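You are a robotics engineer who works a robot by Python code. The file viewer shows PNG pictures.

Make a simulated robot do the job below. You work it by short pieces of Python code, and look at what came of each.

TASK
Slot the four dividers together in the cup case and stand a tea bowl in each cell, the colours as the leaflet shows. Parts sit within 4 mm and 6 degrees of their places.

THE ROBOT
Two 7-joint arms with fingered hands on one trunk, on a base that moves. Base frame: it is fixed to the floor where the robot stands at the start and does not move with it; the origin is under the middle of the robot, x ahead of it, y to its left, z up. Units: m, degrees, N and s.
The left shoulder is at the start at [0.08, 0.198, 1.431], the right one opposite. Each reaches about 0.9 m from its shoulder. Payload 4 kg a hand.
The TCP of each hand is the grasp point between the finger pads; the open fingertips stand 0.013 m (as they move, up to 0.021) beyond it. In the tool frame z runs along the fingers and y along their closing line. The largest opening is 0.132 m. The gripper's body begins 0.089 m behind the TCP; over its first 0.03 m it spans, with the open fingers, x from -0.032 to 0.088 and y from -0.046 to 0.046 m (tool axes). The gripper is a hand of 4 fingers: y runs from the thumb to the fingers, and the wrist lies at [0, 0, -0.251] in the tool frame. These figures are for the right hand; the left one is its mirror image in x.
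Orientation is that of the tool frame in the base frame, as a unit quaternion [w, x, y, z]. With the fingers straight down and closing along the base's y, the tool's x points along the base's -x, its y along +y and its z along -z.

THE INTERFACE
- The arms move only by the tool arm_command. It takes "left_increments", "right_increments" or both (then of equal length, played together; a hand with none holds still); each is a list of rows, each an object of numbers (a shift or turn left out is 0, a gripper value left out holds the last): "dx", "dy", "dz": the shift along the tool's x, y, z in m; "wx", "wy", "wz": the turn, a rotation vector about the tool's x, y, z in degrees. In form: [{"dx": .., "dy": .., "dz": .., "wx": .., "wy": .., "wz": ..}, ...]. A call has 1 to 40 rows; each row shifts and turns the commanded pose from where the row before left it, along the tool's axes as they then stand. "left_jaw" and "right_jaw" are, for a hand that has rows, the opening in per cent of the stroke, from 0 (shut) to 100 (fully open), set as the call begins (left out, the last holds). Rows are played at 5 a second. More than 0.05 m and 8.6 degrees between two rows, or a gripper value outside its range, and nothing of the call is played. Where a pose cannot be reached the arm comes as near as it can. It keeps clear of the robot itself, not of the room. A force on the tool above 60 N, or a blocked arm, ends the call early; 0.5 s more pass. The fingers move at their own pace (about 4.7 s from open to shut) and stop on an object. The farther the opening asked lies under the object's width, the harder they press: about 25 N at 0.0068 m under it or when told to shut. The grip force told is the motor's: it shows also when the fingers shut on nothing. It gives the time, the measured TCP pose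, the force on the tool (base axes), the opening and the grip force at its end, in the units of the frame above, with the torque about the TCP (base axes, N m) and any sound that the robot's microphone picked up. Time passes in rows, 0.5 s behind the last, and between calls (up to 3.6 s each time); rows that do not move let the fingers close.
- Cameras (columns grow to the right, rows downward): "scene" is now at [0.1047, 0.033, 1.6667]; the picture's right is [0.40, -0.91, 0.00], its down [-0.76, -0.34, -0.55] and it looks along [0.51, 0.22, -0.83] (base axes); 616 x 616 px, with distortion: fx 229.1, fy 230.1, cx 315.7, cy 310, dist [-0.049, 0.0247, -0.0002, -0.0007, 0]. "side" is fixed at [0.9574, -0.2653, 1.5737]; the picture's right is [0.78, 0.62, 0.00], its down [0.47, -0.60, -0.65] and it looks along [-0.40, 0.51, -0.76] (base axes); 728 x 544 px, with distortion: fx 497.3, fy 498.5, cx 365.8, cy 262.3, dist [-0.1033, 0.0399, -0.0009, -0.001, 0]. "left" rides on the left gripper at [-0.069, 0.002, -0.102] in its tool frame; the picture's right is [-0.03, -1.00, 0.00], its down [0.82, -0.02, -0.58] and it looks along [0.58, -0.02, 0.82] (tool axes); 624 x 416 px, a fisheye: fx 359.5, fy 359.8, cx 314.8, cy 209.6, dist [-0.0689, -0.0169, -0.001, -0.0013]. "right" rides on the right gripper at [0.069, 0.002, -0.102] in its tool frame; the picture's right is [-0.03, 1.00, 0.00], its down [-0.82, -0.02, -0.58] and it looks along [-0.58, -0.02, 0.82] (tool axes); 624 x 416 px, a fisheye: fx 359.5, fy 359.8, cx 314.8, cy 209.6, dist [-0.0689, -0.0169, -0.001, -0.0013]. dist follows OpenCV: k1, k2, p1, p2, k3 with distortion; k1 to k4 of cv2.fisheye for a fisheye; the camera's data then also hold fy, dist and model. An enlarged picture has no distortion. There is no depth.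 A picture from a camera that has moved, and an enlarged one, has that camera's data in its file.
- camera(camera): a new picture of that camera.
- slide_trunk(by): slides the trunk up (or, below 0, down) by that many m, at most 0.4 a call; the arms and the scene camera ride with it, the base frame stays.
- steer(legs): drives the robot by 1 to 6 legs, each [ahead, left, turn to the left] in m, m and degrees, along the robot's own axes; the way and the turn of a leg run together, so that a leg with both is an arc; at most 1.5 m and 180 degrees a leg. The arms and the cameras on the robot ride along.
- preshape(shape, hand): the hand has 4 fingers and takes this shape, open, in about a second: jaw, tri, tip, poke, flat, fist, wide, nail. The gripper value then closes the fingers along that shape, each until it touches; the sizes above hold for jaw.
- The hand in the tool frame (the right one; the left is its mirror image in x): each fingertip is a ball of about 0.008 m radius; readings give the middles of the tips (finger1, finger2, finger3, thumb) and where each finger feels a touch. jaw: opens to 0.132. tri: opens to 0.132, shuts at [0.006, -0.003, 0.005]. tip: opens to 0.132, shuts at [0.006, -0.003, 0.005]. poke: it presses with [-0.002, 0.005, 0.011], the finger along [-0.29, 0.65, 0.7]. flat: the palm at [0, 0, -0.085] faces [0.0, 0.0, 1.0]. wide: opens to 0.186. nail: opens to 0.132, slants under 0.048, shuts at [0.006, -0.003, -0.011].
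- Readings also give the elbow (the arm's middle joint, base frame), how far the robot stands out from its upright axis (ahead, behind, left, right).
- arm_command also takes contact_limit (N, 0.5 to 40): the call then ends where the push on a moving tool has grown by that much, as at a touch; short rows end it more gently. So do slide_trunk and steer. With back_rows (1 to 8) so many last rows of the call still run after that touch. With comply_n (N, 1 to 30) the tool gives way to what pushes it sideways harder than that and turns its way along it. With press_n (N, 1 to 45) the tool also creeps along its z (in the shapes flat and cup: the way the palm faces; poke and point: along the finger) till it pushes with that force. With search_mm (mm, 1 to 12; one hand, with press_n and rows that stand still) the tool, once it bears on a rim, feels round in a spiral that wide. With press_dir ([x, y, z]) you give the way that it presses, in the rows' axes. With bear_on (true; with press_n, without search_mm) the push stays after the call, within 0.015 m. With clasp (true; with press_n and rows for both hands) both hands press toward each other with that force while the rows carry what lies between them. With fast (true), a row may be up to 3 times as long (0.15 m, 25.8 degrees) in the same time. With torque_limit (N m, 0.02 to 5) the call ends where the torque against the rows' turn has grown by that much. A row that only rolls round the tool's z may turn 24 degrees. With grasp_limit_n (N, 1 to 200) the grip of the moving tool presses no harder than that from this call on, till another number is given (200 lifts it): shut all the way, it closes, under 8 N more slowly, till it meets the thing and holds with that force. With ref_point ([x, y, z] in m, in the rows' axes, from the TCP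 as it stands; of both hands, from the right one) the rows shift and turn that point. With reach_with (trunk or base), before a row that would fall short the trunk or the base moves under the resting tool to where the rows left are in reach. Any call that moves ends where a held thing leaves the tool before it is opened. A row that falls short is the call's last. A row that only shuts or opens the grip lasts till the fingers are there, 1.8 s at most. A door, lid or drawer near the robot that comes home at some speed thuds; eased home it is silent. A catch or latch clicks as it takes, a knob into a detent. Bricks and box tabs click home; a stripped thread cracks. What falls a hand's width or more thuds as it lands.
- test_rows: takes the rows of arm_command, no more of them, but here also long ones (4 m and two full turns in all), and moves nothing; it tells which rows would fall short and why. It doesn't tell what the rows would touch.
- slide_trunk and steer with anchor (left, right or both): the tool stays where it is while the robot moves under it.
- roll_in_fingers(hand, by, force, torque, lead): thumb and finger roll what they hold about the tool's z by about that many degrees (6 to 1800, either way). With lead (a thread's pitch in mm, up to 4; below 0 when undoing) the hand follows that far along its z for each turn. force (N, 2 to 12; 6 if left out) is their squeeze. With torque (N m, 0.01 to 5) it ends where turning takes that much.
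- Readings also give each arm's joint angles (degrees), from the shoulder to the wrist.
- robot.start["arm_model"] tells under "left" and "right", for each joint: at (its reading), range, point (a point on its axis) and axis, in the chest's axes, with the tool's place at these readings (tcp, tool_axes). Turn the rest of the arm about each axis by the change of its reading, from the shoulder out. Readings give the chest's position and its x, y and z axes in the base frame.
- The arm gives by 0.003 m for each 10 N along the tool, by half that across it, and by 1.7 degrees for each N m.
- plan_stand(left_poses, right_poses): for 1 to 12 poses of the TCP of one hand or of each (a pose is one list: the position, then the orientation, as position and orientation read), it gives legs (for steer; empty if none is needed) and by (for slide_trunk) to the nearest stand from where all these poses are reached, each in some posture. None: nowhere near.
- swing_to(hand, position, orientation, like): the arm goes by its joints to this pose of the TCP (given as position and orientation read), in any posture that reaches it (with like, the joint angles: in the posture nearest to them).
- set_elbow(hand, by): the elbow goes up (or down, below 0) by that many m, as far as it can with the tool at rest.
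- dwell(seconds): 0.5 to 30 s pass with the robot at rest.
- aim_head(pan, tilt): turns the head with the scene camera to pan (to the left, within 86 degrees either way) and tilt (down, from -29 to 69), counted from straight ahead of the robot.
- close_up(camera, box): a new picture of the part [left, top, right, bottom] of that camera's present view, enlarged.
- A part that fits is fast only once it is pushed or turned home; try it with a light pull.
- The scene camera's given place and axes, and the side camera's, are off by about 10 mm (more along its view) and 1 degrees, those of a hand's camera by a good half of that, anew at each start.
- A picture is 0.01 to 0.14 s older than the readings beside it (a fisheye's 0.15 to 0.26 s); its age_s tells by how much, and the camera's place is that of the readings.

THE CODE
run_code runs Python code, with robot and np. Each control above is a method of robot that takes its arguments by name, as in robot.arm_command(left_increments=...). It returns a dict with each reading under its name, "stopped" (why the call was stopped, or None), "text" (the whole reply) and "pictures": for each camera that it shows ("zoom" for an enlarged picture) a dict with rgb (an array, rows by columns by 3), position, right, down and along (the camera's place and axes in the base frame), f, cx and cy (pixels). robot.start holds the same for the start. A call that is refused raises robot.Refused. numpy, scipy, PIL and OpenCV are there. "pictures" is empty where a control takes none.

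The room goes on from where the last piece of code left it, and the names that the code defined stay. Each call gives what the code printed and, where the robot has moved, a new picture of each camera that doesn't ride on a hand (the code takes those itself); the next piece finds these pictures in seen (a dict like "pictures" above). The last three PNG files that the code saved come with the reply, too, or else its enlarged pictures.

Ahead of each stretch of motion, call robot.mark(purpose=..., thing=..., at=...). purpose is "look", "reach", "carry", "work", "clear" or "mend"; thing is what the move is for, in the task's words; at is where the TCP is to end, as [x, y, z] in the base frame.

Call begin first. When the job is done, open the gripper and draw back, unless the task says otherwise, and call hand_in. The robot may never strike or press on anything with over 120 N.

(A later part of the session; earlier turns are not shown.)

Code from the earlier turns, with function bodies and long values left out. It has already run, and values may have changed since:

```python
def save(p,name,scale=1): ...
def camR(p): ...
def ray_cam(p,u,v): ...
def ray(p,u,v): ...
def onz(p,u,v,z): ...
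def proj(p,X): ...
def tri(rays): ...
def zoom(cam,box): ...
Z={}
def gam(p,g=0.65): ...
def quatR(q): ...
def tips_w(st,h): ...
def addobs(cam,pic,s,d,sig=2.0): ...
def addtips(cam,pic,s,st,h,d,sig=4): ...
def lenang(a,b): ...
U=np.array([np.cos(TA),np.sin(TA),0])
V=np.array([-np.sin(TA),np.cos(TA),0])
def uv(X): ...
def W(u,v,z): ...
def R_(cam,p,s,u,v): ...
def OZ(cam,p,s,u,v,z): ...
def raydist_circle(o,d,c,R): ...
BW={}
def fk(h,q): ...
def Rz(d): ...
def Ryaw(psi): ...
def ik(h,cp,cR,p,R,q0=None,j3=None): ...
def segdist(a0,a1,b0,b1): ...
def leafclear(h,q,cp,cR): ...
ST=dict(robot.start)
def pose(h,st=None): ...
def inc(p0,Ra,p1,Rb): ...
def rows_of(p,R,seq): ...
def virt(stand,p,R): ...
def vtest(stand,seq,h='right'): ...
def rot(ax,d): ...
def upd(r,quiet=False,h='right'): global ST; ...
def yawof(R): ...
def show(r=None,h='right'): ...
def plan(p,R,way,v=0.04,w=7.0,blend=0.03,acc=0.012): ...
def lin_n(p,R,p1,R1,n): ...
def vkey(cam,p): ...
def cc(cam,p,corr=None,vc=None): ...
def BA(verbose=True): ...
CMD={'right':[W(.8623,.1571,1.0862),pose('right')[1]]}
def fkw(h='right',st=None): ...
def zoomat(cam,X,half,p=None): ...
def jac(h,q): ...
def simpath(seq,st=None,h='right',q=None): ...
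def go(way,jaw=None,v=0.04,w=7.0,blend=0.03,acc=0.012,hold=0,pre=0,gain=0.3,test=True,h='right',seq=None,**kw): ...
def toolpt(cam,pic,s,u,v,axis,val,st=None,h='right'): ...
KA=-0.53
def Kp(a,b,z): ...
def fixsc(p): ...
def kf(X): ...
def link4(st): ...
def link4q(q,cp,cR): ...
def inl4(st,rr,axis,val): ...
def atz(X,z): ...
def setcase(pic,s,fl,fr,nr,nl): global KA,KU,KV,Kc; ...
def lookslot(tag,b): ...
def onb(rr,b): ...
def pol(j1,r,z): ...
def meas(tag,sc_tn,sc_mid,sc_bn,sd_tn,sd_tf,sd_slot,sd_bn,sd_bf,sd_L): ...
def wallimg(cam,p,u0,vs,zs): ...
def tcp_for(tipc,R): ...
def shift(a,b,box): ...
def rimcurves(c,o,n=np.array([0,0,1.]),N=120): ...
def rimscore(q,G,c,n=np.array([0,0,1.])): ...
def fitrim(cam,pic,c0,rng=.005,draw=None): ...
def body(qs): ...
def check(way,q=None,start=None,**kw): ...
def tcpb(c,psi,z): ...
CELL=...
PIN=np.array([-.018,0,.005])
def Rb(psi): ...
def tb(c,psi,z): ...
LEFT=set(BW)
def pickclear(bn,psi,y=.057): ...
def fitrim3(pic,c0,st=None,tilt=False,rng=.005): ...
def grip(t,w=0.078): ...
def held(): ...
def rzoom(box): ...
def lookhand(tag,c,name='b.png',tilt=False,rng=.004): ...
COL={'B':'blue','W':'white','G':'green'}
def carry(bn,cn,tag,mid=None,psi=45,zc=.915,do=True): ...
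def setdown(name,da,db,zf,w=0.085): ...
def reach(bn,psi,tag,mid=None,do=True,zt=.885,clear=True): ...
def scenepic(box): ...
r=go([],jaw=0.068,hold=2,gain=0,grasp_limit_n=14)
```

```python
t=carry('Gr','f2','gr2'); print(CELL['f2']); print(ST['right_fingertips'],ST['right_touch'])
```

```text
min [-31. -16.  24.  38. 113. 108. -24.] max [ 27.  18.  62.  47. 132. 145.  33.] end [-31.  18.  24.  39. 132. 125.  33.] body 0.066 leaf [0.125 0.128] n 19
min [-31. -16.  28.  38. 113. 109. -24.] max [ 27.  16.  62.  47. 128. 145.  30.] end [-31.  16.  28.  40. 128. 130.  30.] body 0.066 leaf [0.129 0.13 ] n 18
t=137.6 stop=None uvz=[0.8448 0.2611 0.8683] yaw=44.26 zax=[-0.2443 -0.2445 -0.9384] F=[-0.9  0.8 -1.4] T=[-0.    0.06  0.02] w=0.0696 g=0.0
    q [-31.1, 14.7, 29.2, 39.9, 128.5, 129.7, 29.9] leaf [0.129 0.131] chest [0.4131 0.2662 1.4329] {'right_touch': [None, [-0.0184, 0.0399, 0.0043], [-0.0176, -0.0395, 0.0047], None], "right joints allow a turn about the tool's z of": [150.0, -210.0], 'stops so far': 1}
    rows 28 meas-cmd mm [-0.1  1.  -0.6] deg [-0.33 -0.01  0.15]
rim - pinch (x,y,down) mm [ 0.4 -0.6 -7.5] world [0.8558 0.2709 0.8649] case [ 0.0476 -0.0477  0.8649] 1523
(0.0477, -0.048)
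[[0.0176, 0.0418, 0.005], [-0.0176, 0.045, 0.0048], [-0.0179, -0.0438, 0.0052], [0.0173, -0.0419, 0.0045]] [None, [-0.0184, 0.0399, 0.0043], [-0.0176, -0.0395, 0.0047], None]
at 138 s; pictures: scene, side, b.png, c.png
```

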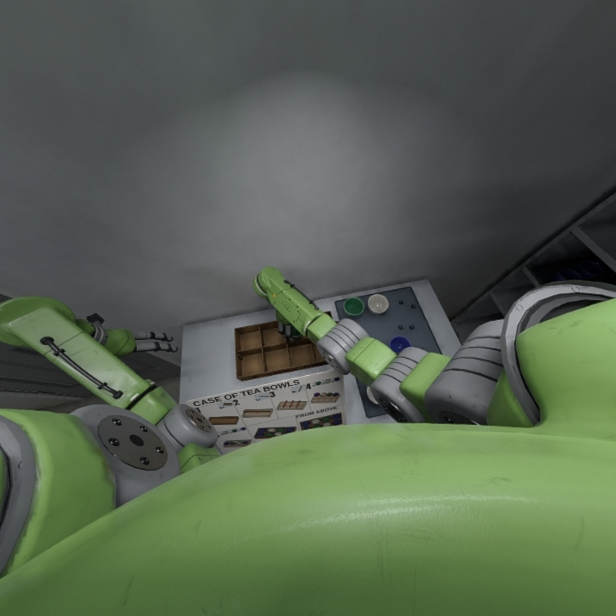

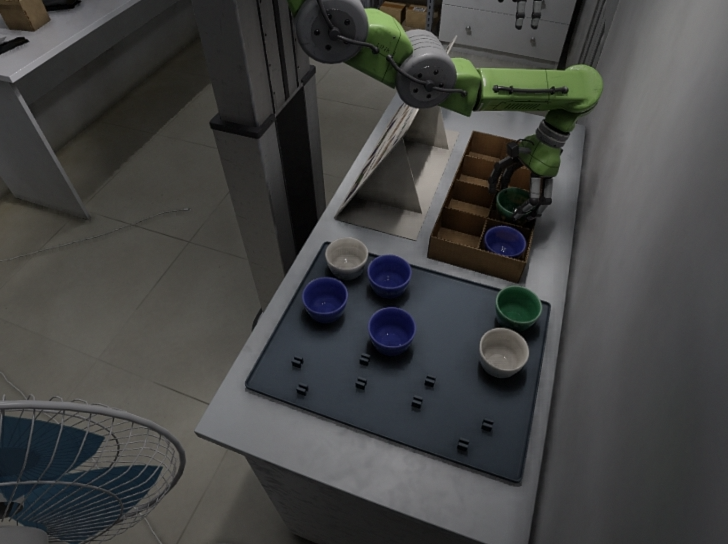

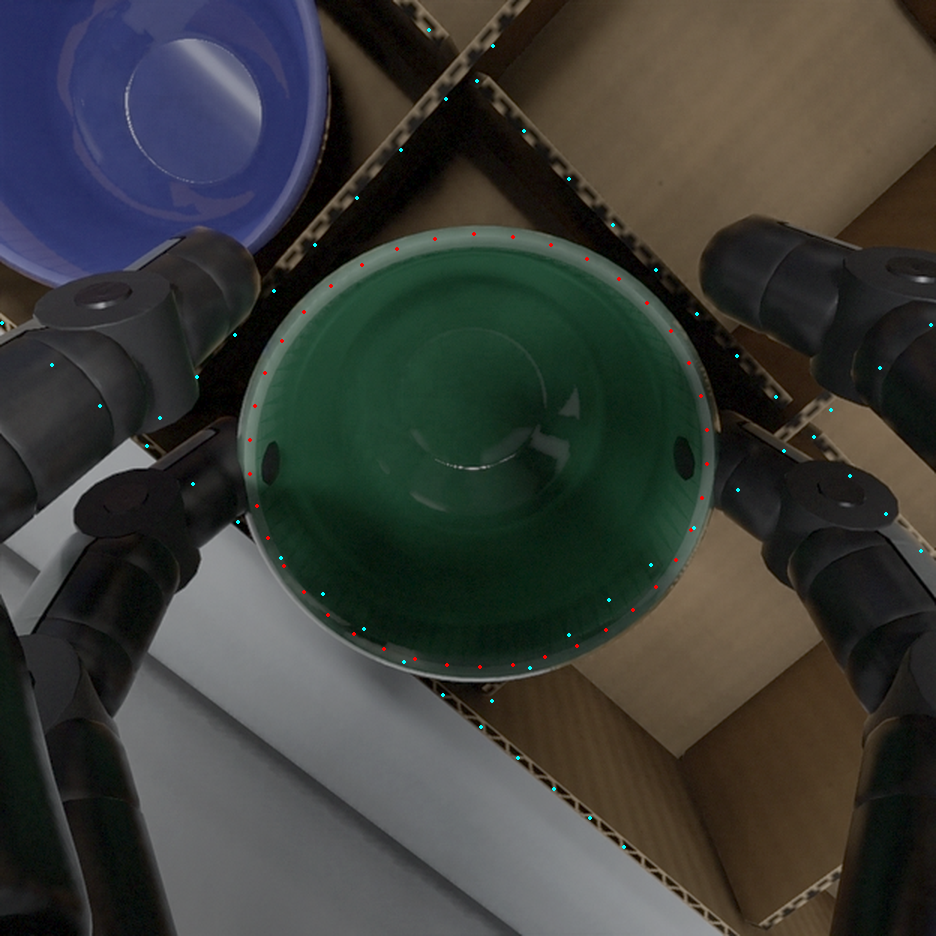

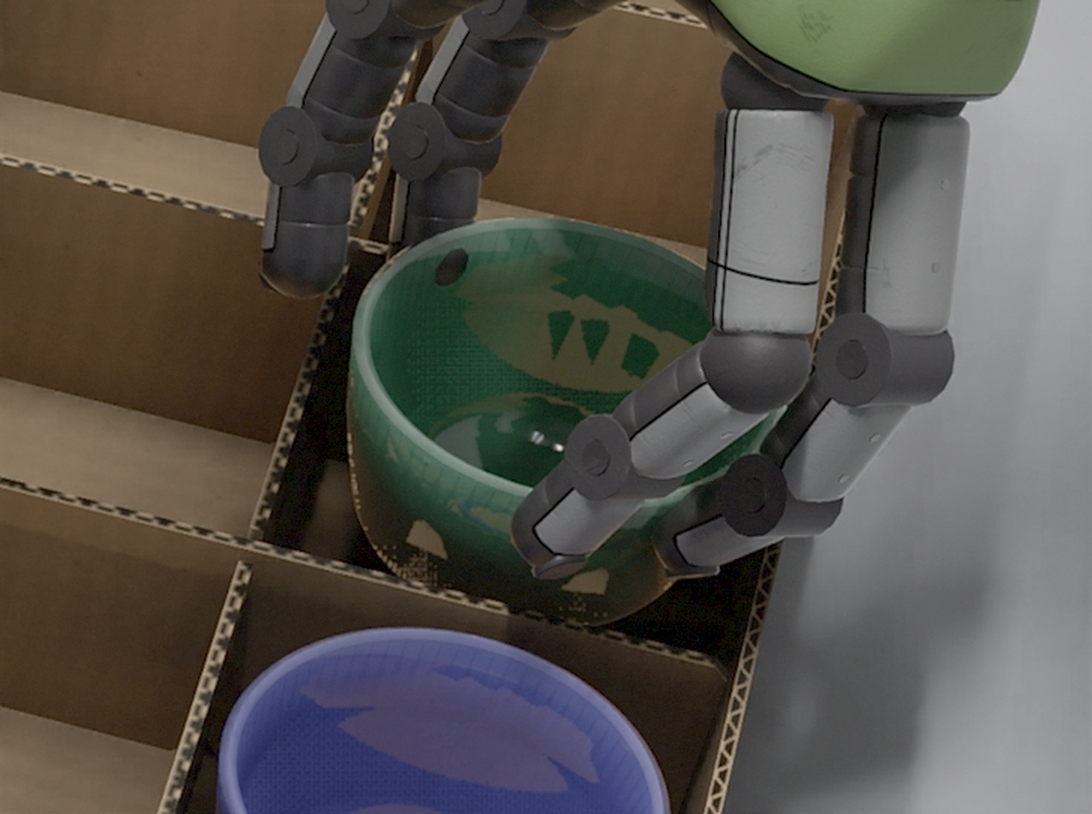

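```python
setdown('green',-0.001,-0.0014,0.841)
t=lookhand('gr3',Kp(*CELL['f2'],.8406))
save(gam(zoomat('side',Kp(*CELL['f2'],.85),60),.55),'c.png',1.3)
```

```text
t=139.0 stop=None uvz=[0.8443 0.2599 0.8525] yaw=44.17 zax=[-0.2451 -0.2426 -0.9387] F=[ 0.1 -0.3 -1.9] T=[-0.02  0.02 -0.01] w=0.0696 g=0.1
    q [-31.1, 16.8, 25.1, 39.2, 131.2, 125.4, 32.8] leaf [0.124 0.128] chest [0.4131 0.2661 1.4329] {'right_touch': [None, [-0.0186, 0.04, 0.0038], [-0.0177, -0.0405, 0.004], None], "right joints allow a turn about the tool's z of": [140.0, -210.0], 'stops so far': 1}
    rows 5 meas-cmd mm [0.4 0.8 0.4] deg [-0.01  0.02 -0.07]
pinch [ 0.047  -0.0482  0.8416]
t=143.3 stop=None uvz=[0.8433 0.2592 0.8519] yaw=44.17 zax=[-0.2451 -0.2426 -0.9387] F=[-1.1 -1.2 -1.2] T=[ 0.01 -0.03  0.02] w=0.0828 g=0.0
    q [-31.1, 16.7, 25.2, 39.3, 131.2, 125.4, 32.8] leaf [0.124 0.128] chest [0.4128 0.2661 1.433 ] {'left_mean force': [-0.02, -0.02, -0.13], 'right_mean force': [0.01, 0.03, -0.98], 'right_touch': [None, None, [-0.0232, -0.0534, 0.0001], None], "right joints allow a turn about the tool's z of": [140.0, -210.0], 'stops so far': 1}
    rows 1 meas-cmd mm [-0.7 -0.2 -0.3] deg [-0.    0.   -0.02]
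[[0.018, 0.0505, 0.0053], [-0.018, 0.0495, 0.0045], [-0.0185, -0.0489, 0.0051], [0.0176, -0.051, 0.0059]]
rim - pinch (x,y,down) mm [ 0.5 -1.  -0.5] world [0.8546 0.2687 0.8415] case [ 0.0464 -0.05    0.8415] 1704
at 144 s; pictures: scene, side, b.png, c.png
```

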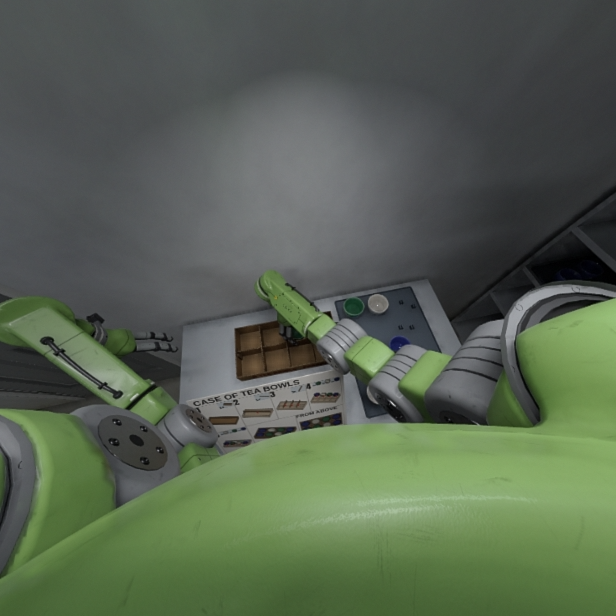

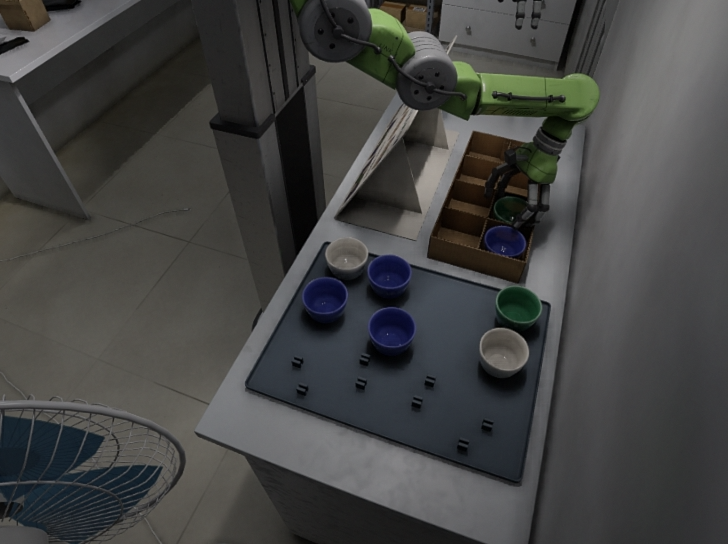

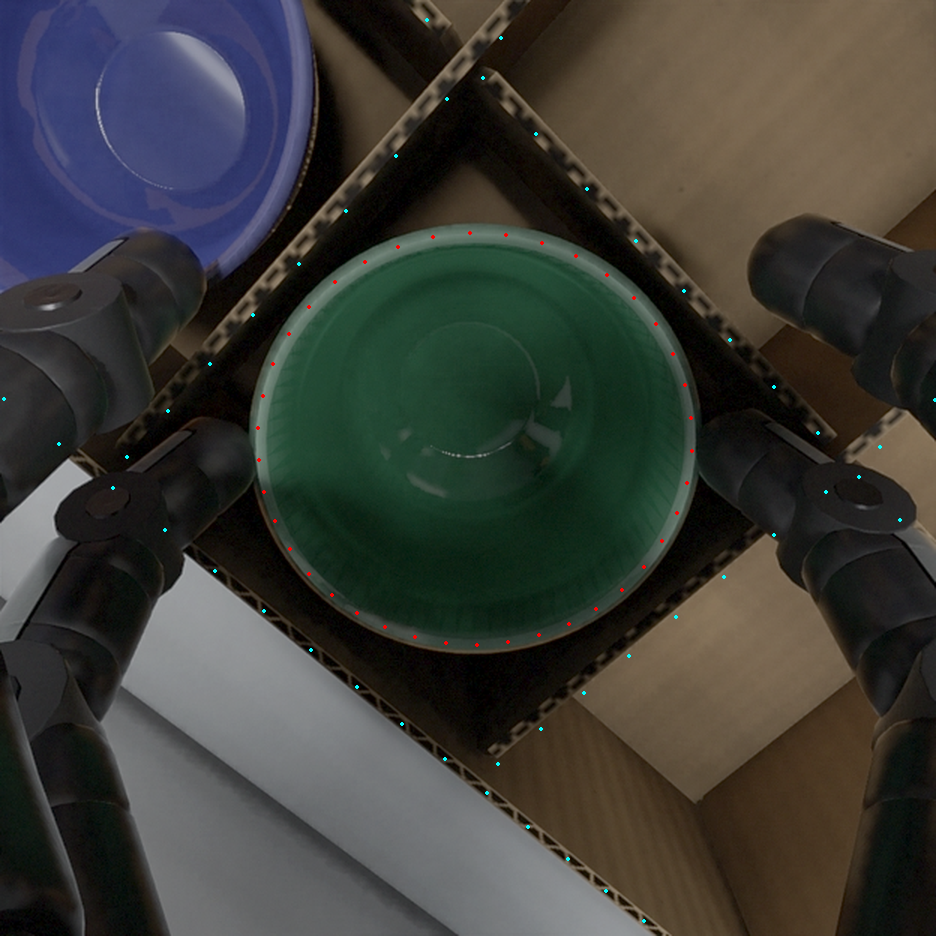

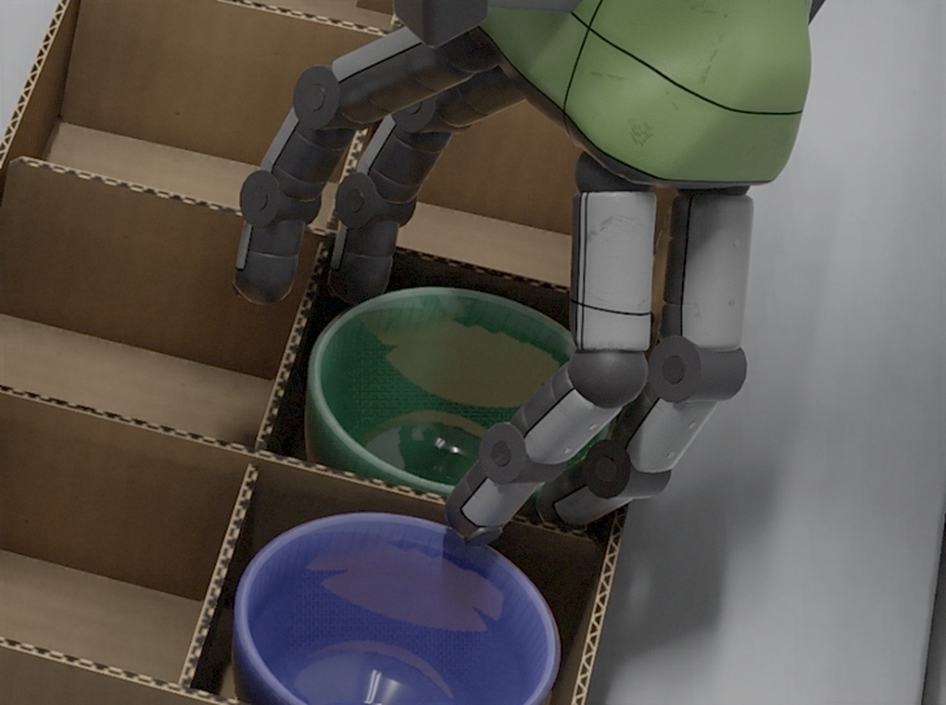

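```python
for psi in (60,70,80,90):
    print(psi); qs=reach('Wf',psi,'x',do=False)
    p,R=tb(BW['Wf'],psi,.836); print('   wrist',uv(p+R@[0,0,-.251]))
p,R=pose('right'); print('now wrist',uv(p+R@[0,0,-.251]))
```

```text
60
min [-31.  -4.  27.  39. 119. 108. -18.] max [ 11.  16.  47.  46. 130. 137.  32.] end [ 11.   5.  36.  41. 127. 108. -13.] body 0.099 leaf [0.125 0.13 ] n 14
  pickclear 0.039 True
   wrist [ 0.9326 -0.0135  1.0827]
70
min [-31.  -6.  27.  39. 119. 104. -25.] max [ 10.  16.  48.  47. 130. 137.  32.] end [ 10.   1.  38.  42. 128. 104. -21.] body 0.094 leaf [0.123 0.13 ] n 14
  pickclear 0.0495 True
   wrist [ 0.9214 -0.0083  1.0827]
80
min [-31.  -8.  27.  39. 119. 100. -32.] max [ 10.  16.  49.  48. 130. 137.  32.] end [ 10.  -2.  41.  44. 129. 100. -28.] body 0.088 leaf [0.122 0.13 ] n 14
  pickclear 0.0597 True
   wrist [ 0.9095 -0.0051  1.0827]
90
min [-31. -11.  27.  39. 119.  96. -40.] max [ 10.  16.  51.  50. 131. 137.  32.] end [ 10.  -6.  43.  47. 131.  96. -36.] body 0.08 leaf [0.119 0.13 ] n 14
  pickclear 0.0604 True
   wrist [ 0.8972 -0.004   1.0827]
now wrist [0.9049 0.32   1.0875]
at 144 s; pictures: none, as the robot has not moved
```

```python
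t=reach('Wf',80,'wf1')
```

```text
min [-31.  -8.  27.  39. 119. 100. -32.] max [ 10.  16.  49.  48. 130. 137.  32.] end [ 10.  -2.  41.  44. 129. 100. -28.] body 0.088 leaf [0.122 0.13 ] n 14
  pickclear 0.0597 True
t=144.5 stop=None uvz=[0.8448 0.2576 0.8744] yaw=44.28 zax=[-0.2435 -0.2404 -0.9396] F=[-0.2  0.2  0. ] T=[ 0.    0.   -0.03] w=0.085 g=0.0
    q [-30.9, 13.5, 30.7, 40.6, 127.4, 131.3, 28.5] leaf [0.129 0.131] chest [0.4125 0.2661 1.4329] {"right joints allow a turn about the tool's z of": [150.0, -210.0], 'stops so far': 1}
    rows 3 meas-cmd mm [ 1.  -1.7  0.3] deg [ 0.15 -0.08  0.08]
t=148.4 stop=None uvz=[ 0.8957 -0.0884  0.8456] yaw=80.10 zax=[-0.0654 -0.3352 -0.9399] F=[-0.1  0.4  0.3] T=[ 0.01 -0.03  0.03] w=0.0961 g=0.1
    q [10.1, -1.6, 39.1, 45.9, 128.7, 101.1, -29.1] leaf [0.166 0.162] chest [0.4133 0.2661 1.4333] {"right joints allow a turn about the tool's z of": [200.0, -150.0], 'stops so far': 1}
    rows 15 meas-cmd mm [ 1.1  1.2 -1.1] deg [ 0.1   0.36 -0.04]
rim - pinch (x,y,down) mm [ 1.4 -0.4 -6.8] world [ 0.8984 -0.0748  0.8416] case [ 0.0951 -0.3929  0.8416] 1411
at 148 s; pictures: scene, side, b.png
```

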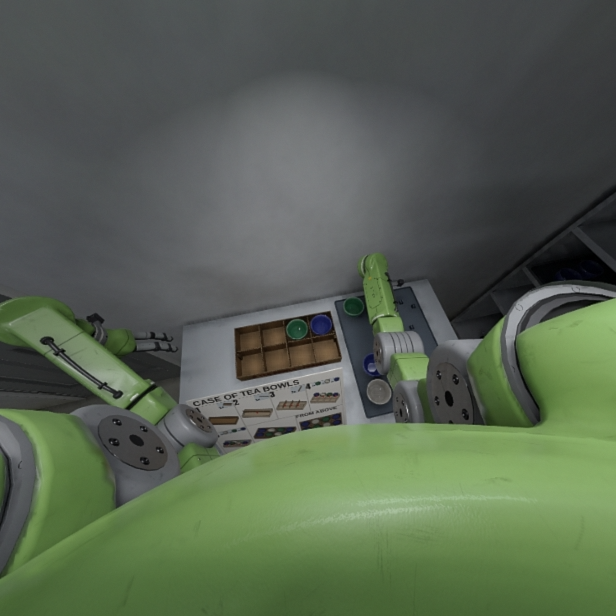

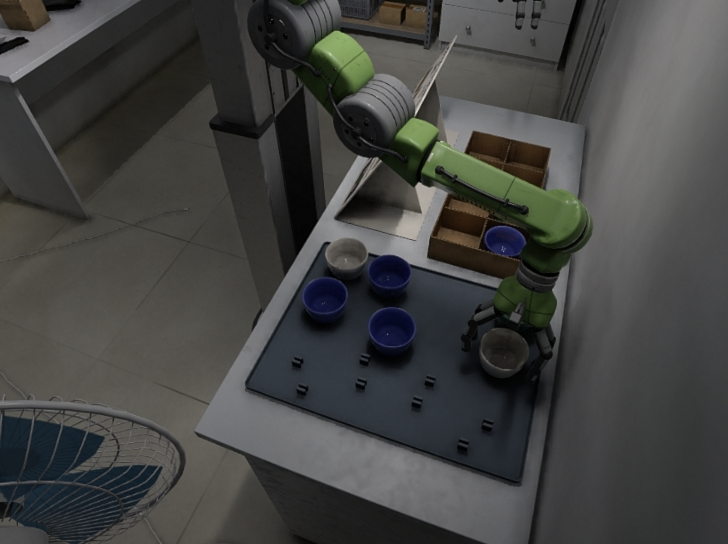

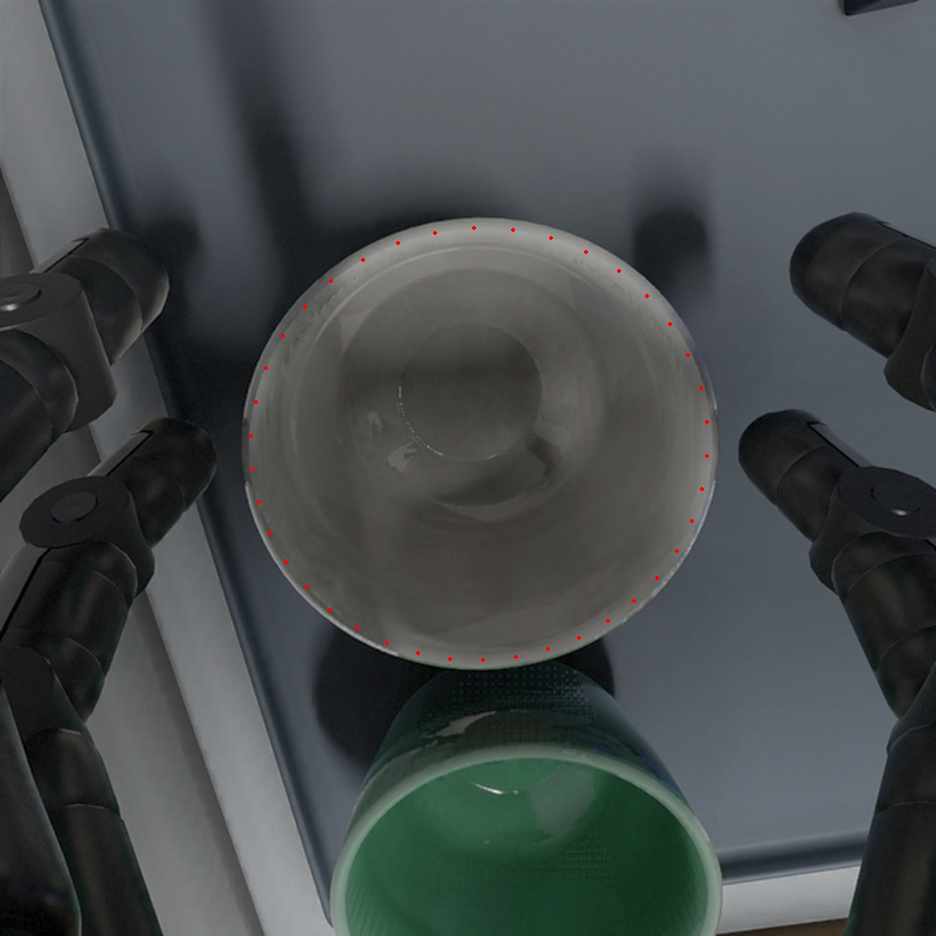

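```python
r=go([],jaw=0.068,hold=2,gain=0,grasp_limit_n=14)
def simall(du,dv,order,verbose=True):
    global ST
    S0=ST; C0=list(CMD['right']); L0=set(LEFT)
    try:
        d=U*du+V*dv
        p,R=CMD['right']; c=p+R@PIN; ce=Kp(*CELL['f3'],0)
        way=[tb(c,yawof(R),.915),tb(ce-d,45+KA,.915)]
        q=check(way,blend=.018)[-1]
        ST=dict(ST); ST['chest position']=np.array(ST['chest position'])+d
        st=tb(ce,45+KA,.915); w=[tb(ce,45+KA,.841)]; q=check(w,q=q,start=st)[-1]; st=w[-1]; LEFT.discard('Wf')
        for bn,psi,cn,mid in order:
            c=st[0]+st[1]@PIN; ce=Kp(*CELL[cn],0)
            w=[tb(c,45+KA,.885)]+[tb(W(*m[:2],0),m[2],.885) for m in mid]+[tb(BW[bn],psi,.877),tb(BW[bn],psi,.836)]
            print(bn,psi,pickclear(bn,psi),end=' '); q=check(w,q=q,start=st)[-1]; st=w[-1]; LEFT.discard(bn)
            w=[tb(BW[bn],psi,.915)]+[tb(W(*m[:2],0),m[2],.915) for m in mid[::-1]]+[tb(ce,45+KA,.915),tb(ce,45+KA,.841)]
            print('   ->',cn,end=' '); q=check(w,q=q,start=st)[-1]; st=w[-1]
    finally:
        ST=S0; CMD['right']=C0; LEFT.clear(); LEFT.update(L0)
M=[(.76,.08,45)]
order=[('Bm',45,'f4',[(.80,.1,45)]),('B1',45,'n1',M),('Wn',45,'n2',M),('Gl',80,'n3',[]),('Bn',45,'n4',M)]
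for du,dv in ((-.01,.16),(0,.13)):
    print(du,dv); simall(du,dv,order)
```

```text
t=150.7 stop=None uvz=[ 0.8955 -0.0882  0.8453] yaw=80.10 zax=[-0.0654 -0.3352 -0.9399] F=[-0.2 -0.5 -0.9] T=[-0.03 -0.02  0.02] w=0.0706 g=0.1
    q [10.1, -1.6, 39.1, 45.9, 128.7, 101.1, -29.0] leaf [0.167 0.162] chest [0.4135 0.266  1.4333] {'left_mean force': [-0.19, 0.06, -0.07], 'right_mean force': [-0.03, -0.25, -0.69], 'right_touch': [None, [-0.0188, 0.041, 0.004], [-0.017, -0.039, 0.0035], None], "right joints allow a turn about the tool's z of": [200.0, -150.0], 'stops so far': 1}
    rows 2 meas-cmd mm [ 0.3  0.8 -0.8] deg [ 0.03  0.11 -0.01]
-0.01 0.16
min [-24. -10.  40.  45. 112. 103. -38.] max [ 10.   3.  54.  51. 128. 146.   9.] end [-24.   3.  45.  45. 114. 146.   9.] body 0.082 leaf [0.139 0.14 ] n 13
min [-24.   4.  26.  46. 115. 128.  11.] max [-24.  12.  43.  46. 127. 145.  24.] end [-24.  12.  26.  46. 127. 128.  24.] body 1.0 leaf [0.111 0.114] n 5
Bm 45 0.0208 min [-24. -20.  28.  46. 114. 104. -36.] max [ 46.  11.  51.  62. 127. 141.  22.] end [ 46. -10.  41.  55. 127. 104. -31.] body 0.046 leaf [0.074 0.115] n 18
   -> f4 min [-33. -23.   8.  40. 108. 105. -41.] max [ 46.  31.  57.  63. 134. 150.  37.] end [-33.  31.   8.  40. 134. 122.  37.] body 0.039 leaf [0.089 0.127] n 22
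B1 45 0.0029 min [-33. -35.  10.  41. 111. 112. -31.] max [ 35.  29.  48.  81. 133. 146.  36.] end [ 35. -32.  41.  79. 124. 112. -26.] body 0.016 leaf [0.054 0.112] n 19
   -> n1 min [  1. -38.  37.  73. 106. 113. -37.] max [ 35. -21.  54.  83. 123. 146.  -4.] end [  1. -21.  37.  73. 118. 131.  -4.] body 0.009 leaf [0.044 0.149] n 13
Wn 45 -0.0006 min [  1. -48.  38.  74. 111. 103. -37.] max [ 47. -22.  46.  96. 128. 140.  -5.] end [ 47. -45.  38.  93. 128. 103. -33.] body 0.001 leaf [0.048 0.151] n 13
   -> n2 min [-16. -51.  31.  73. 102. 104. -41.] max [ 47. -15.  54.  99. 127. 156.   7.] end [-16. -15.  31.  75. 117. 139.   7.] body -0.005 leaf [0.041 0.136] n 17
Gl 80 0.0707 min [-16. -20.  23.  51. 108.  99. -40.] max [ 17.  11.  42.  75. 130. 149.   5.] end [ 17.  11.  23.  51. 130.  99. -35.] body 0.067 leaf [0.045 0.104] n 13
   -> n3 min [-30. -17.  19.  52.  99. 101. -46.] max [ 17.  10.  48.  75. 129. 164.  17.] end [-30.  -3.  19.  75. 117. 144.  17.] body 0.068 leaf [0.037 0.104] n 17
Bn 45 0.2279 min [-30. -28.  21.  75. 104. 103. -53.] max [ 62.  -4.  37.  91. 129. 159.  15.] end [ 62. -24.  28.  86. 129. 103. -48.] body 0.034 leaf [0.041 0.11 ] n 19
   -> n4 min [-40. -31.  -6.  67.  92. 104. -58.] max [ 62.  20.  46.  94. 128. 176.  30.] end [-40.  20.  -6.  77. 122. 143.  30.] body 0.029 leaf [0.049 0.09 ] n 23
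0 0.13
min [-27. -10.  40.  45. 112. 103. -38.] max [ 10.   5.  54.  51. 128. 147.  13.] end [-27.   5.  43.  45. 114. 147.  13.] body 0.082 leaf [0.134 0.138] n 14
min [-27.   6.  24.  46. 116. 128.  14.] max [-27.  14.  41.  47. 128. 146.  27.] end [-27.  14.  24.  46. 128. 128.  27.] body 1.0 leaf [0.116 0.115] n 5
Bm 45 0.0208 min [-27. -25.  26.  46. 114. 106. -35.] max [ 43.  13.  52.  66. 127. 142.  26.] end [ 43. -17.  43.  60. 127. 106. -30.] body 0.034 leaf [0.074 0.116] n 18
   -> f4 min [-37. -28.   4.  37. 107. 107. -40.] max [ 43.  35.  58.  68. 137. 152.  42.] end [-37.  35.   4.  37. 137. 120.  42.] body 0.027 leaf [0.091 0.125] n 22
B1 45 0.0029 min [-37. -39.   6.  39. 110. 113. -28.] max [ 31.  34.  47.  86. 135. 148.  40.] end [ 31. -36.  39.  84. 123. 113. -23.] body 0.005 leaf [0.06  0.107] n 19
   -> n1 min [ -5. -42.  36.  76. 104. 115. -34.] max [ 31. -22.  54.  89. 123. 149.  -1.] end [ -5. -22.  36.  76. 117. 134.  -1.] body -0.002 leaf [0.042 0.147] n 13
Wn 45 -0.0006 min [ -5. -51.  35.  77. 109. 103. -32.] max [ 43. -23.  45. 102. 128. 143.  -2.] end [ 43. -48.  35.  98. 128. 103. -28.] body -0.01 leaf [0.047 0.149] n 13
   -> n2 min [-21. -54.  28.  73. 100. 104. -37.] max [ 43. -14.  53. 105. 127. 159.  10.] end [-21. -14.  28.  77. 117. 142.  10.] body -0.016 leaf [0.038 0.127] n 17
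Gl 80 0.0707 min [-21. -19.  23.  56. 106. 103. -39.] max [ 14.   7.  40.  77. 128. 153.   8.] end [ 14.   7.  23.  56. 128. 103. -34.] body 0.073 leaf [0.042 0.095] n 13
   -> n3 min [-34. -16.  12.  57.  96. 105. -45.] max [ 14.   6.  46.  78. 127. 168.  20.] end [-34.   2.  12.  78. 117. 146.  20.] body 0.072 leaf [0.036 0.095] n 17
Bn 45 0.2279 min [-34. -31.  14.  78. 101. 103. -52.] max [ 61.   1.  33.  99. 128. 163.  18.] end [ 61. -27.  23.  94. 128. 103. -48.] body 0.028 leaf [0.04  0.099] n 19
   -> n4 min [-44. -33.  -7.  67.  55. 105. -57.] max [ 61.  23.  45. 102. 128. 219.  -6.] end [-44.  23.  -7.  73.  55. 219. -35.] body 0.022 leaf [0.057 0.089] n 23
at 151 s; pictures: scene, side
```

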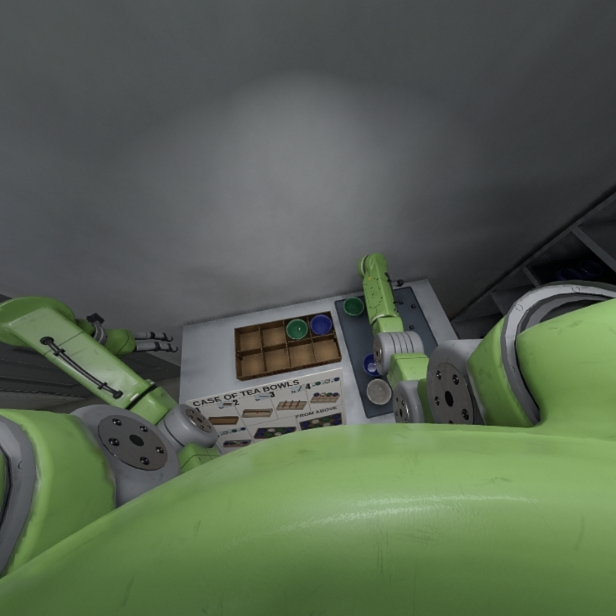

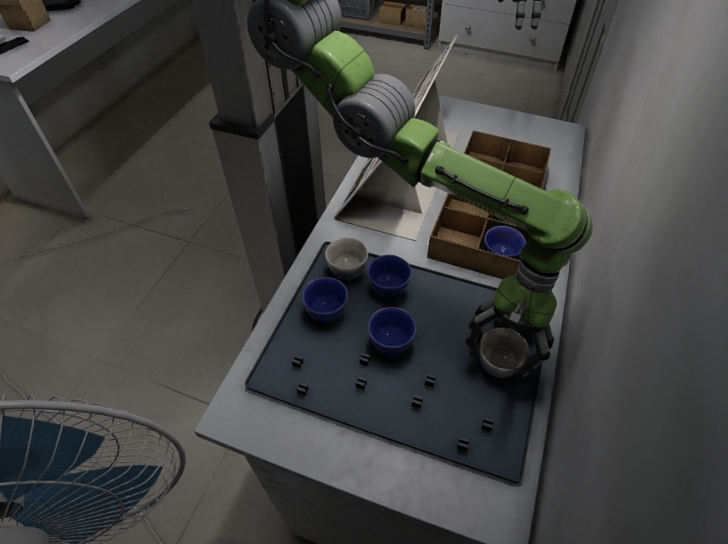

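```python
for bn,rem in (('B1',{'Wf','Bm'}),('Wn',{'Wf','Bm','B1'}),('Bn',{'Wf','Bm'}),('Wn',{'Wf','Bm','Bn'})):
    L0=set(LEFT); LEFT.difference_update(rem); print(bn,rem,[(ps,pickclear(bn,ps)) for ps in (0,15,30,45,60,75,90)]); LEFT.update(L0)
order=[('Bm',45,'f4',[(.80,.1,45)]),('B1',30,'n1',M),('Wn',60,'n2',M),('Gl',80,'n3',[]),('Bn',45,'n4',M)]
for du,dv in ((-.04,.17),(-.05,.19),(-.06,.19)):
    print(du,dv); simall(du,dv,order)
```

```text
B1 {'Wf', 'Bm'} [(0, np.float64(0.0203)), (15, np.float64(0.0077)), (30, np.float64(-0.0026)), (45, np.float64(0.0029)), (60, np.float64(-0.0041)), (75, np.float64(-0.0087)), (90, np.float64(-0.009))]
Wn {'B1', 'Wf', 'Bm'} [(0, np.float64(-0.0002)), (15, np.float64(0.0001)), (30, np.float64(-0.0025)), (45, np.float64(-0.0006)), (60, np.float64(0.0101)), (75, np.float64(0.0258)), (90, np.float64(0.0429))]
Bn {'Wf', 'Bm'} [(0, np.float64(-0.0002)), (15, np.float64(0.0037)), (30, np.float64(0.0122)), (45, np.float64(0.0233)), (60, np.float64(0.0381)), (75, np.float64(0.054)), (90, np.float64(0.0432))]
Wn {'Bn', 'Wf', 'Bm'} [(0, np.float64(0.0512)), (15, np.float64(0.036)), (30, np.float64(0.0213)), (45, np.float64(0.0089)), (60, np.float64(-0.0041)), (75, np.float64(-0.0087)), (90, np.float64(-0.009))]
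-0.04 0.17
min [-21.  -9.  40.  41. 114. 103. -38.] max [ 10.  11.  53.  51. 128. 142.  10.] end [-21.  11.  40.  41. 116. 142.  10.] body 0.084 leaf [0.154 0.149] n 12
min [-21.  11.  21.  40. 118. 123.  11.] max [-21.  20.  38.  42. 129. 140.  24.] end [-21.  20.  21.  40. 129. 123.  24.] body 1.0 leaf [0.115 0.127] n 5
Bm 45 0.0208 min [-21. -13.  23.  41. 116. 103. -34.] max [ 44.  19.  48.  57. 128. 137.  23.] end [ 44.  -3.  38.  50. 128. 103. -29.] body 0.065 leaf [0.077 0.127] n 18
   -> f4 min [-31. -15.   2.  31. 110. 105. -39.] max [ 44.  41.  54.  58. 138. 147.  39.] end [-31.  41.   2.  31. 138. 115.  39.] body 0.059 leaf [0.094 0.135] n 22
B1 30 -0.0026 min [-31. -25.   4.  33. 112. 118. -22.] max [ 34.  39.  47.  73. 136. 143.  37.] end [ 34. -22.  39.  71. 121. 120. -16.] body 0.035 leaf [0.058 0.12 ] n 19
   -> n1 min [  2. -28.  36.  67. 107. 121. -29.] max [ 34. -15.  54.  74. 120. 144.  -4.] end [  2. -15.  36.  68. 119. 129.  -4.] body 0.028 leaf [0.045 0.15 ] n 13
Wn 60 0.0101 min [  2. -46.  38.  68. 112.  98. -45.] max [ 44. -15.  46.  94. 131. 138.  -6.] end [ 44. -44.  39.  90. 131.  98. -41.] body 0.003 leaf [0.05  0.152] n 13
   -> n2 min [-13. -49.  31.  68. 103.  99. -49.] max [ 44. -10.  52.  97. 130. 153.   6.] end [-13. -10.  31.  69. 118. 136.   6.] body -0.002 leaf [0.043 0.141] n 17
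Gl 80 0.0707 min [-13. -15.  18.  43. 109.  95. -38.] max [ 17.  21.  41.  70. 131. 146.   4.] end [ 17.  21.  18.  43. 131.  95. -32.] body 0.075 leaf [0.047 0.114] n 13
   -> n3 min [-26. -11.  19.  44. 101.  97. -43.] max [ 17.  19.  46.  69. 130. 160.  17.] end [-26.   1.  21.  69. 119. 141.  17.] body 0.089 leaf [0.042 0.12 ] n 17
Bn 45 0.2279 min [-26. -24.  23.  69. 106. 104. -50.] max [ 58.  -0.  38.  85. 128. 154.  14.] end [ 58. -21.  30.  81. 128. 104. -45.] body 0.043 leaf [0.046 0.121] n 19
   -> n4 min [-37. -27.   2.  64.  96. 106. -55.] max [ 58.  19.  45.  87. 127. 168.  29.] end [-37.  19.   2.  67. 124. 139.  29.] body 0.038 leaf [0.052 0.105] n 23
-0.05 0.19
min [-19.  -9.  40.  40. 114. 103. -37.] max [ 10.  11.  53.  51. 128. 141.   8.] end [-19.  11.  40.  40. 116. 141.   8.] body 0.084 leaf [0.16  0.153] n 12
min [-19.  12.  21.  39. 118. 122.  10.] max [-19.  21.  38.  41. 129. 139.  22.] end [-19.  21.  21.  39. 129. 122.  22.] body 1.0 leaf [0.114 0.129] n 5
Bm 45 0.0208 min [-19.  -8.  23.  40. 116. 101. -34.] max [ 45.  19.  46.  53. 129. 135.  21.] end [ 45.   3.  35.  46. 129. 101. -29.] body 0.077 leaf [0.079 0.13 ] n 18
   -> f4 min [-28. -11.   3.  31. 111. 103. -39.] max [ 45.  40.  52.  55. 137. 145.  37.] end [-28.  40.   3.  31. 137. 115.  37.] body 0.07 leaf [0.095 0.138] n 22
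B1 30 -0.0026 min [-28. -21.   6.  33. 113. 118. -23.] max [ 36.  38.  46.  69. 135. 141.  35.] end [ 36. -18.  39.  67. 122. 118. -17.] body 0.045 leaf [0.056 0.124] n 19
   -> n1 min [  5. -24.  36.  64. 108. 120. -30.] max [ 36. -12.  53.  70. 121. 142.  -6.] end [  5. -12.  36.  65. 119. 127.  -6.] body 0.038 leaf [0.047 0.151] n 13
Wn 60 0.0101 min [  5. -43.  38.  65. 113.  98. -47.] max [ 46. -13.  47.  90. 131. 136.  -7.] end [ 46. -40.  40.  87. 131.  98. -44.] body 0.011 leaf [0.051 0.152] n 13
   -> n2 min [-10. -46.  32.  65. 104.  99. -51.] max [ 46. -10.  53.  93. 130. 151.   4.] end [-10. -10.  32.  67. 118. 134.   4.] body 0.006 leaf [0.045 0.145] n 17
Gl 80 0.0707 min [-10. -14.  15.  38. 110.  91. -37.] max [ 19.  26.  42.  68. 133. 144.   2.] end [ 19.  26.  15.  38. 133.  91. -31.] body 0.07 leaf [0.049 0.119] n 13
   -> n3 min [-23. -11.  17.  39. 103.  93. -43.] max [ 19.  25.  47.  67. 132. 157.  15.] end [-23.  -0.  24.  67. 119. 139.  15.] body 0.086 leaf [0.044 0.126] n 17
Bn 45 0.2279 min [-23. -21.  25.  67. 108. 103. -49.] max [ 58.  -1.  39.  79. 128. 152.  13.] end [ 58. -17.  32.  75. 128. 103. -45.] body 0.051 leaf [0.048 0.129] n 19
   -> n4 min [-34. -23.   7.  63.  98. 105. -55.] max [ 58.  16.  46.  82. 127. 164.  27.] end [-34.  16.   7.  65. 124. 139.  27.] body 0.046 leaf [0.05 0.11] n 23
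-0.06 0.19
min [-18.  -8.  37.  39. 115. 103. -37.] max [ 10.  14.  53.  50. 128. 139.   9.] end [-18.  14.  37.  39. 118. 139.   9.] body 0.085 leaf [0.164 0.156] n 12
min [-18.  15.  18.  37. 119. 120.  11.] max [-18.  24.  35.  39. 130. 137.  23.] end [-18.  24.  18.  37. 130. 120.  23.] body 1.0 leaf [0.117 0.135] n 5
Bm 45 0.0208 min [-18.  -6.  20.  38. 117. 101. -33.] max [ 44.  23.  45.  52. 129. 134.  22.] end [ 44.   5.  34.  45. 129. 101. -27.] body 0.083 leaf [0.08  0.132] n 18
   -> f4 min [-28.  -8.  -2.  27. 111. 103. -38.] max [ 44.  46.  51.  53. 139. 144.  39.] end [-28.  46.  -2.  27. 139. 110.  39.] body 0.076 leaf [0.097 0.141] n 22
B1 30 -0.0026 min [-28. -19.   1.  29. 114. 114. -23.] max [ 35.  43.  45.  68. 137. 140.  37.] end [ 35. -16.  38.  66. 122. 119. -16.] body 0.049 leaf [0.057 0.127] n 19
   -> n1 min [  5. -22.  35.  62. 108. 120. -29.] max [ 35. -10.  52.  69. 121. 142.  -6.] end [  5. -10.  35.  63. 120. 127.  -6.] body 0.042 leaf [0.048 0.151] n 13
Wn 60 0.0101 min [  5. -41.  37.  63. 113.  99. -46.] max [ 44. -11.  47.  89. 130. 136.  -7.] end [ 44. -39.  40.  86. 130.  99. -43.] body 0.012 leaf [0.052 0.153] n 13
   -> n2 min [ -9. -44.  31.  64. 105. 100. -51.] max [ 44.  -7.  52.  92. 129. 150.   4.] end [ -9.  -7.  31.  65. 119. 134.   4.] body 0.006 leaf [0.045 0.146] n 17
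Gl 80 0.0707 min [ -9. -11.  12.  35. 111.  89. -36.] max [ 19.  30.  41.  66. 133. 143.   2.] end [ 19.  30.  12.  35. 133.  89. -30.] body 0.077 leaf [0.05  0.122] n 13
   -> n3 min [-23.  -8.  14.  36. 103.  91. -41.] max [ 19.  28.  45.  65. 132. 156.  15.] end [-23.   2.  23.  65. 120. 138.  15.] body 0.093 leaf [0.046 0.129] n 17
Bn 45 0.2279 min [-23. -20.  25.  65. 108. 104. -48.] max [ 57.   1.  38.  78. 128. 151.  13.] end [ 57. -16.  32.  74. 128. 104. -44.] body 0.054 leaf [0.049 0.131] n 19
   -> n4 min [-34. -22.   7.  61.  99. 105. -54.] max [ 57.  18.  45.  81. 127. 163.  27.] end [-34.  18.   7.  62. 125. 137.  27.] body 0.048 leaf [0.053 0.115] n 23
at 151 s; pictures: none, as the robot has not moved
```

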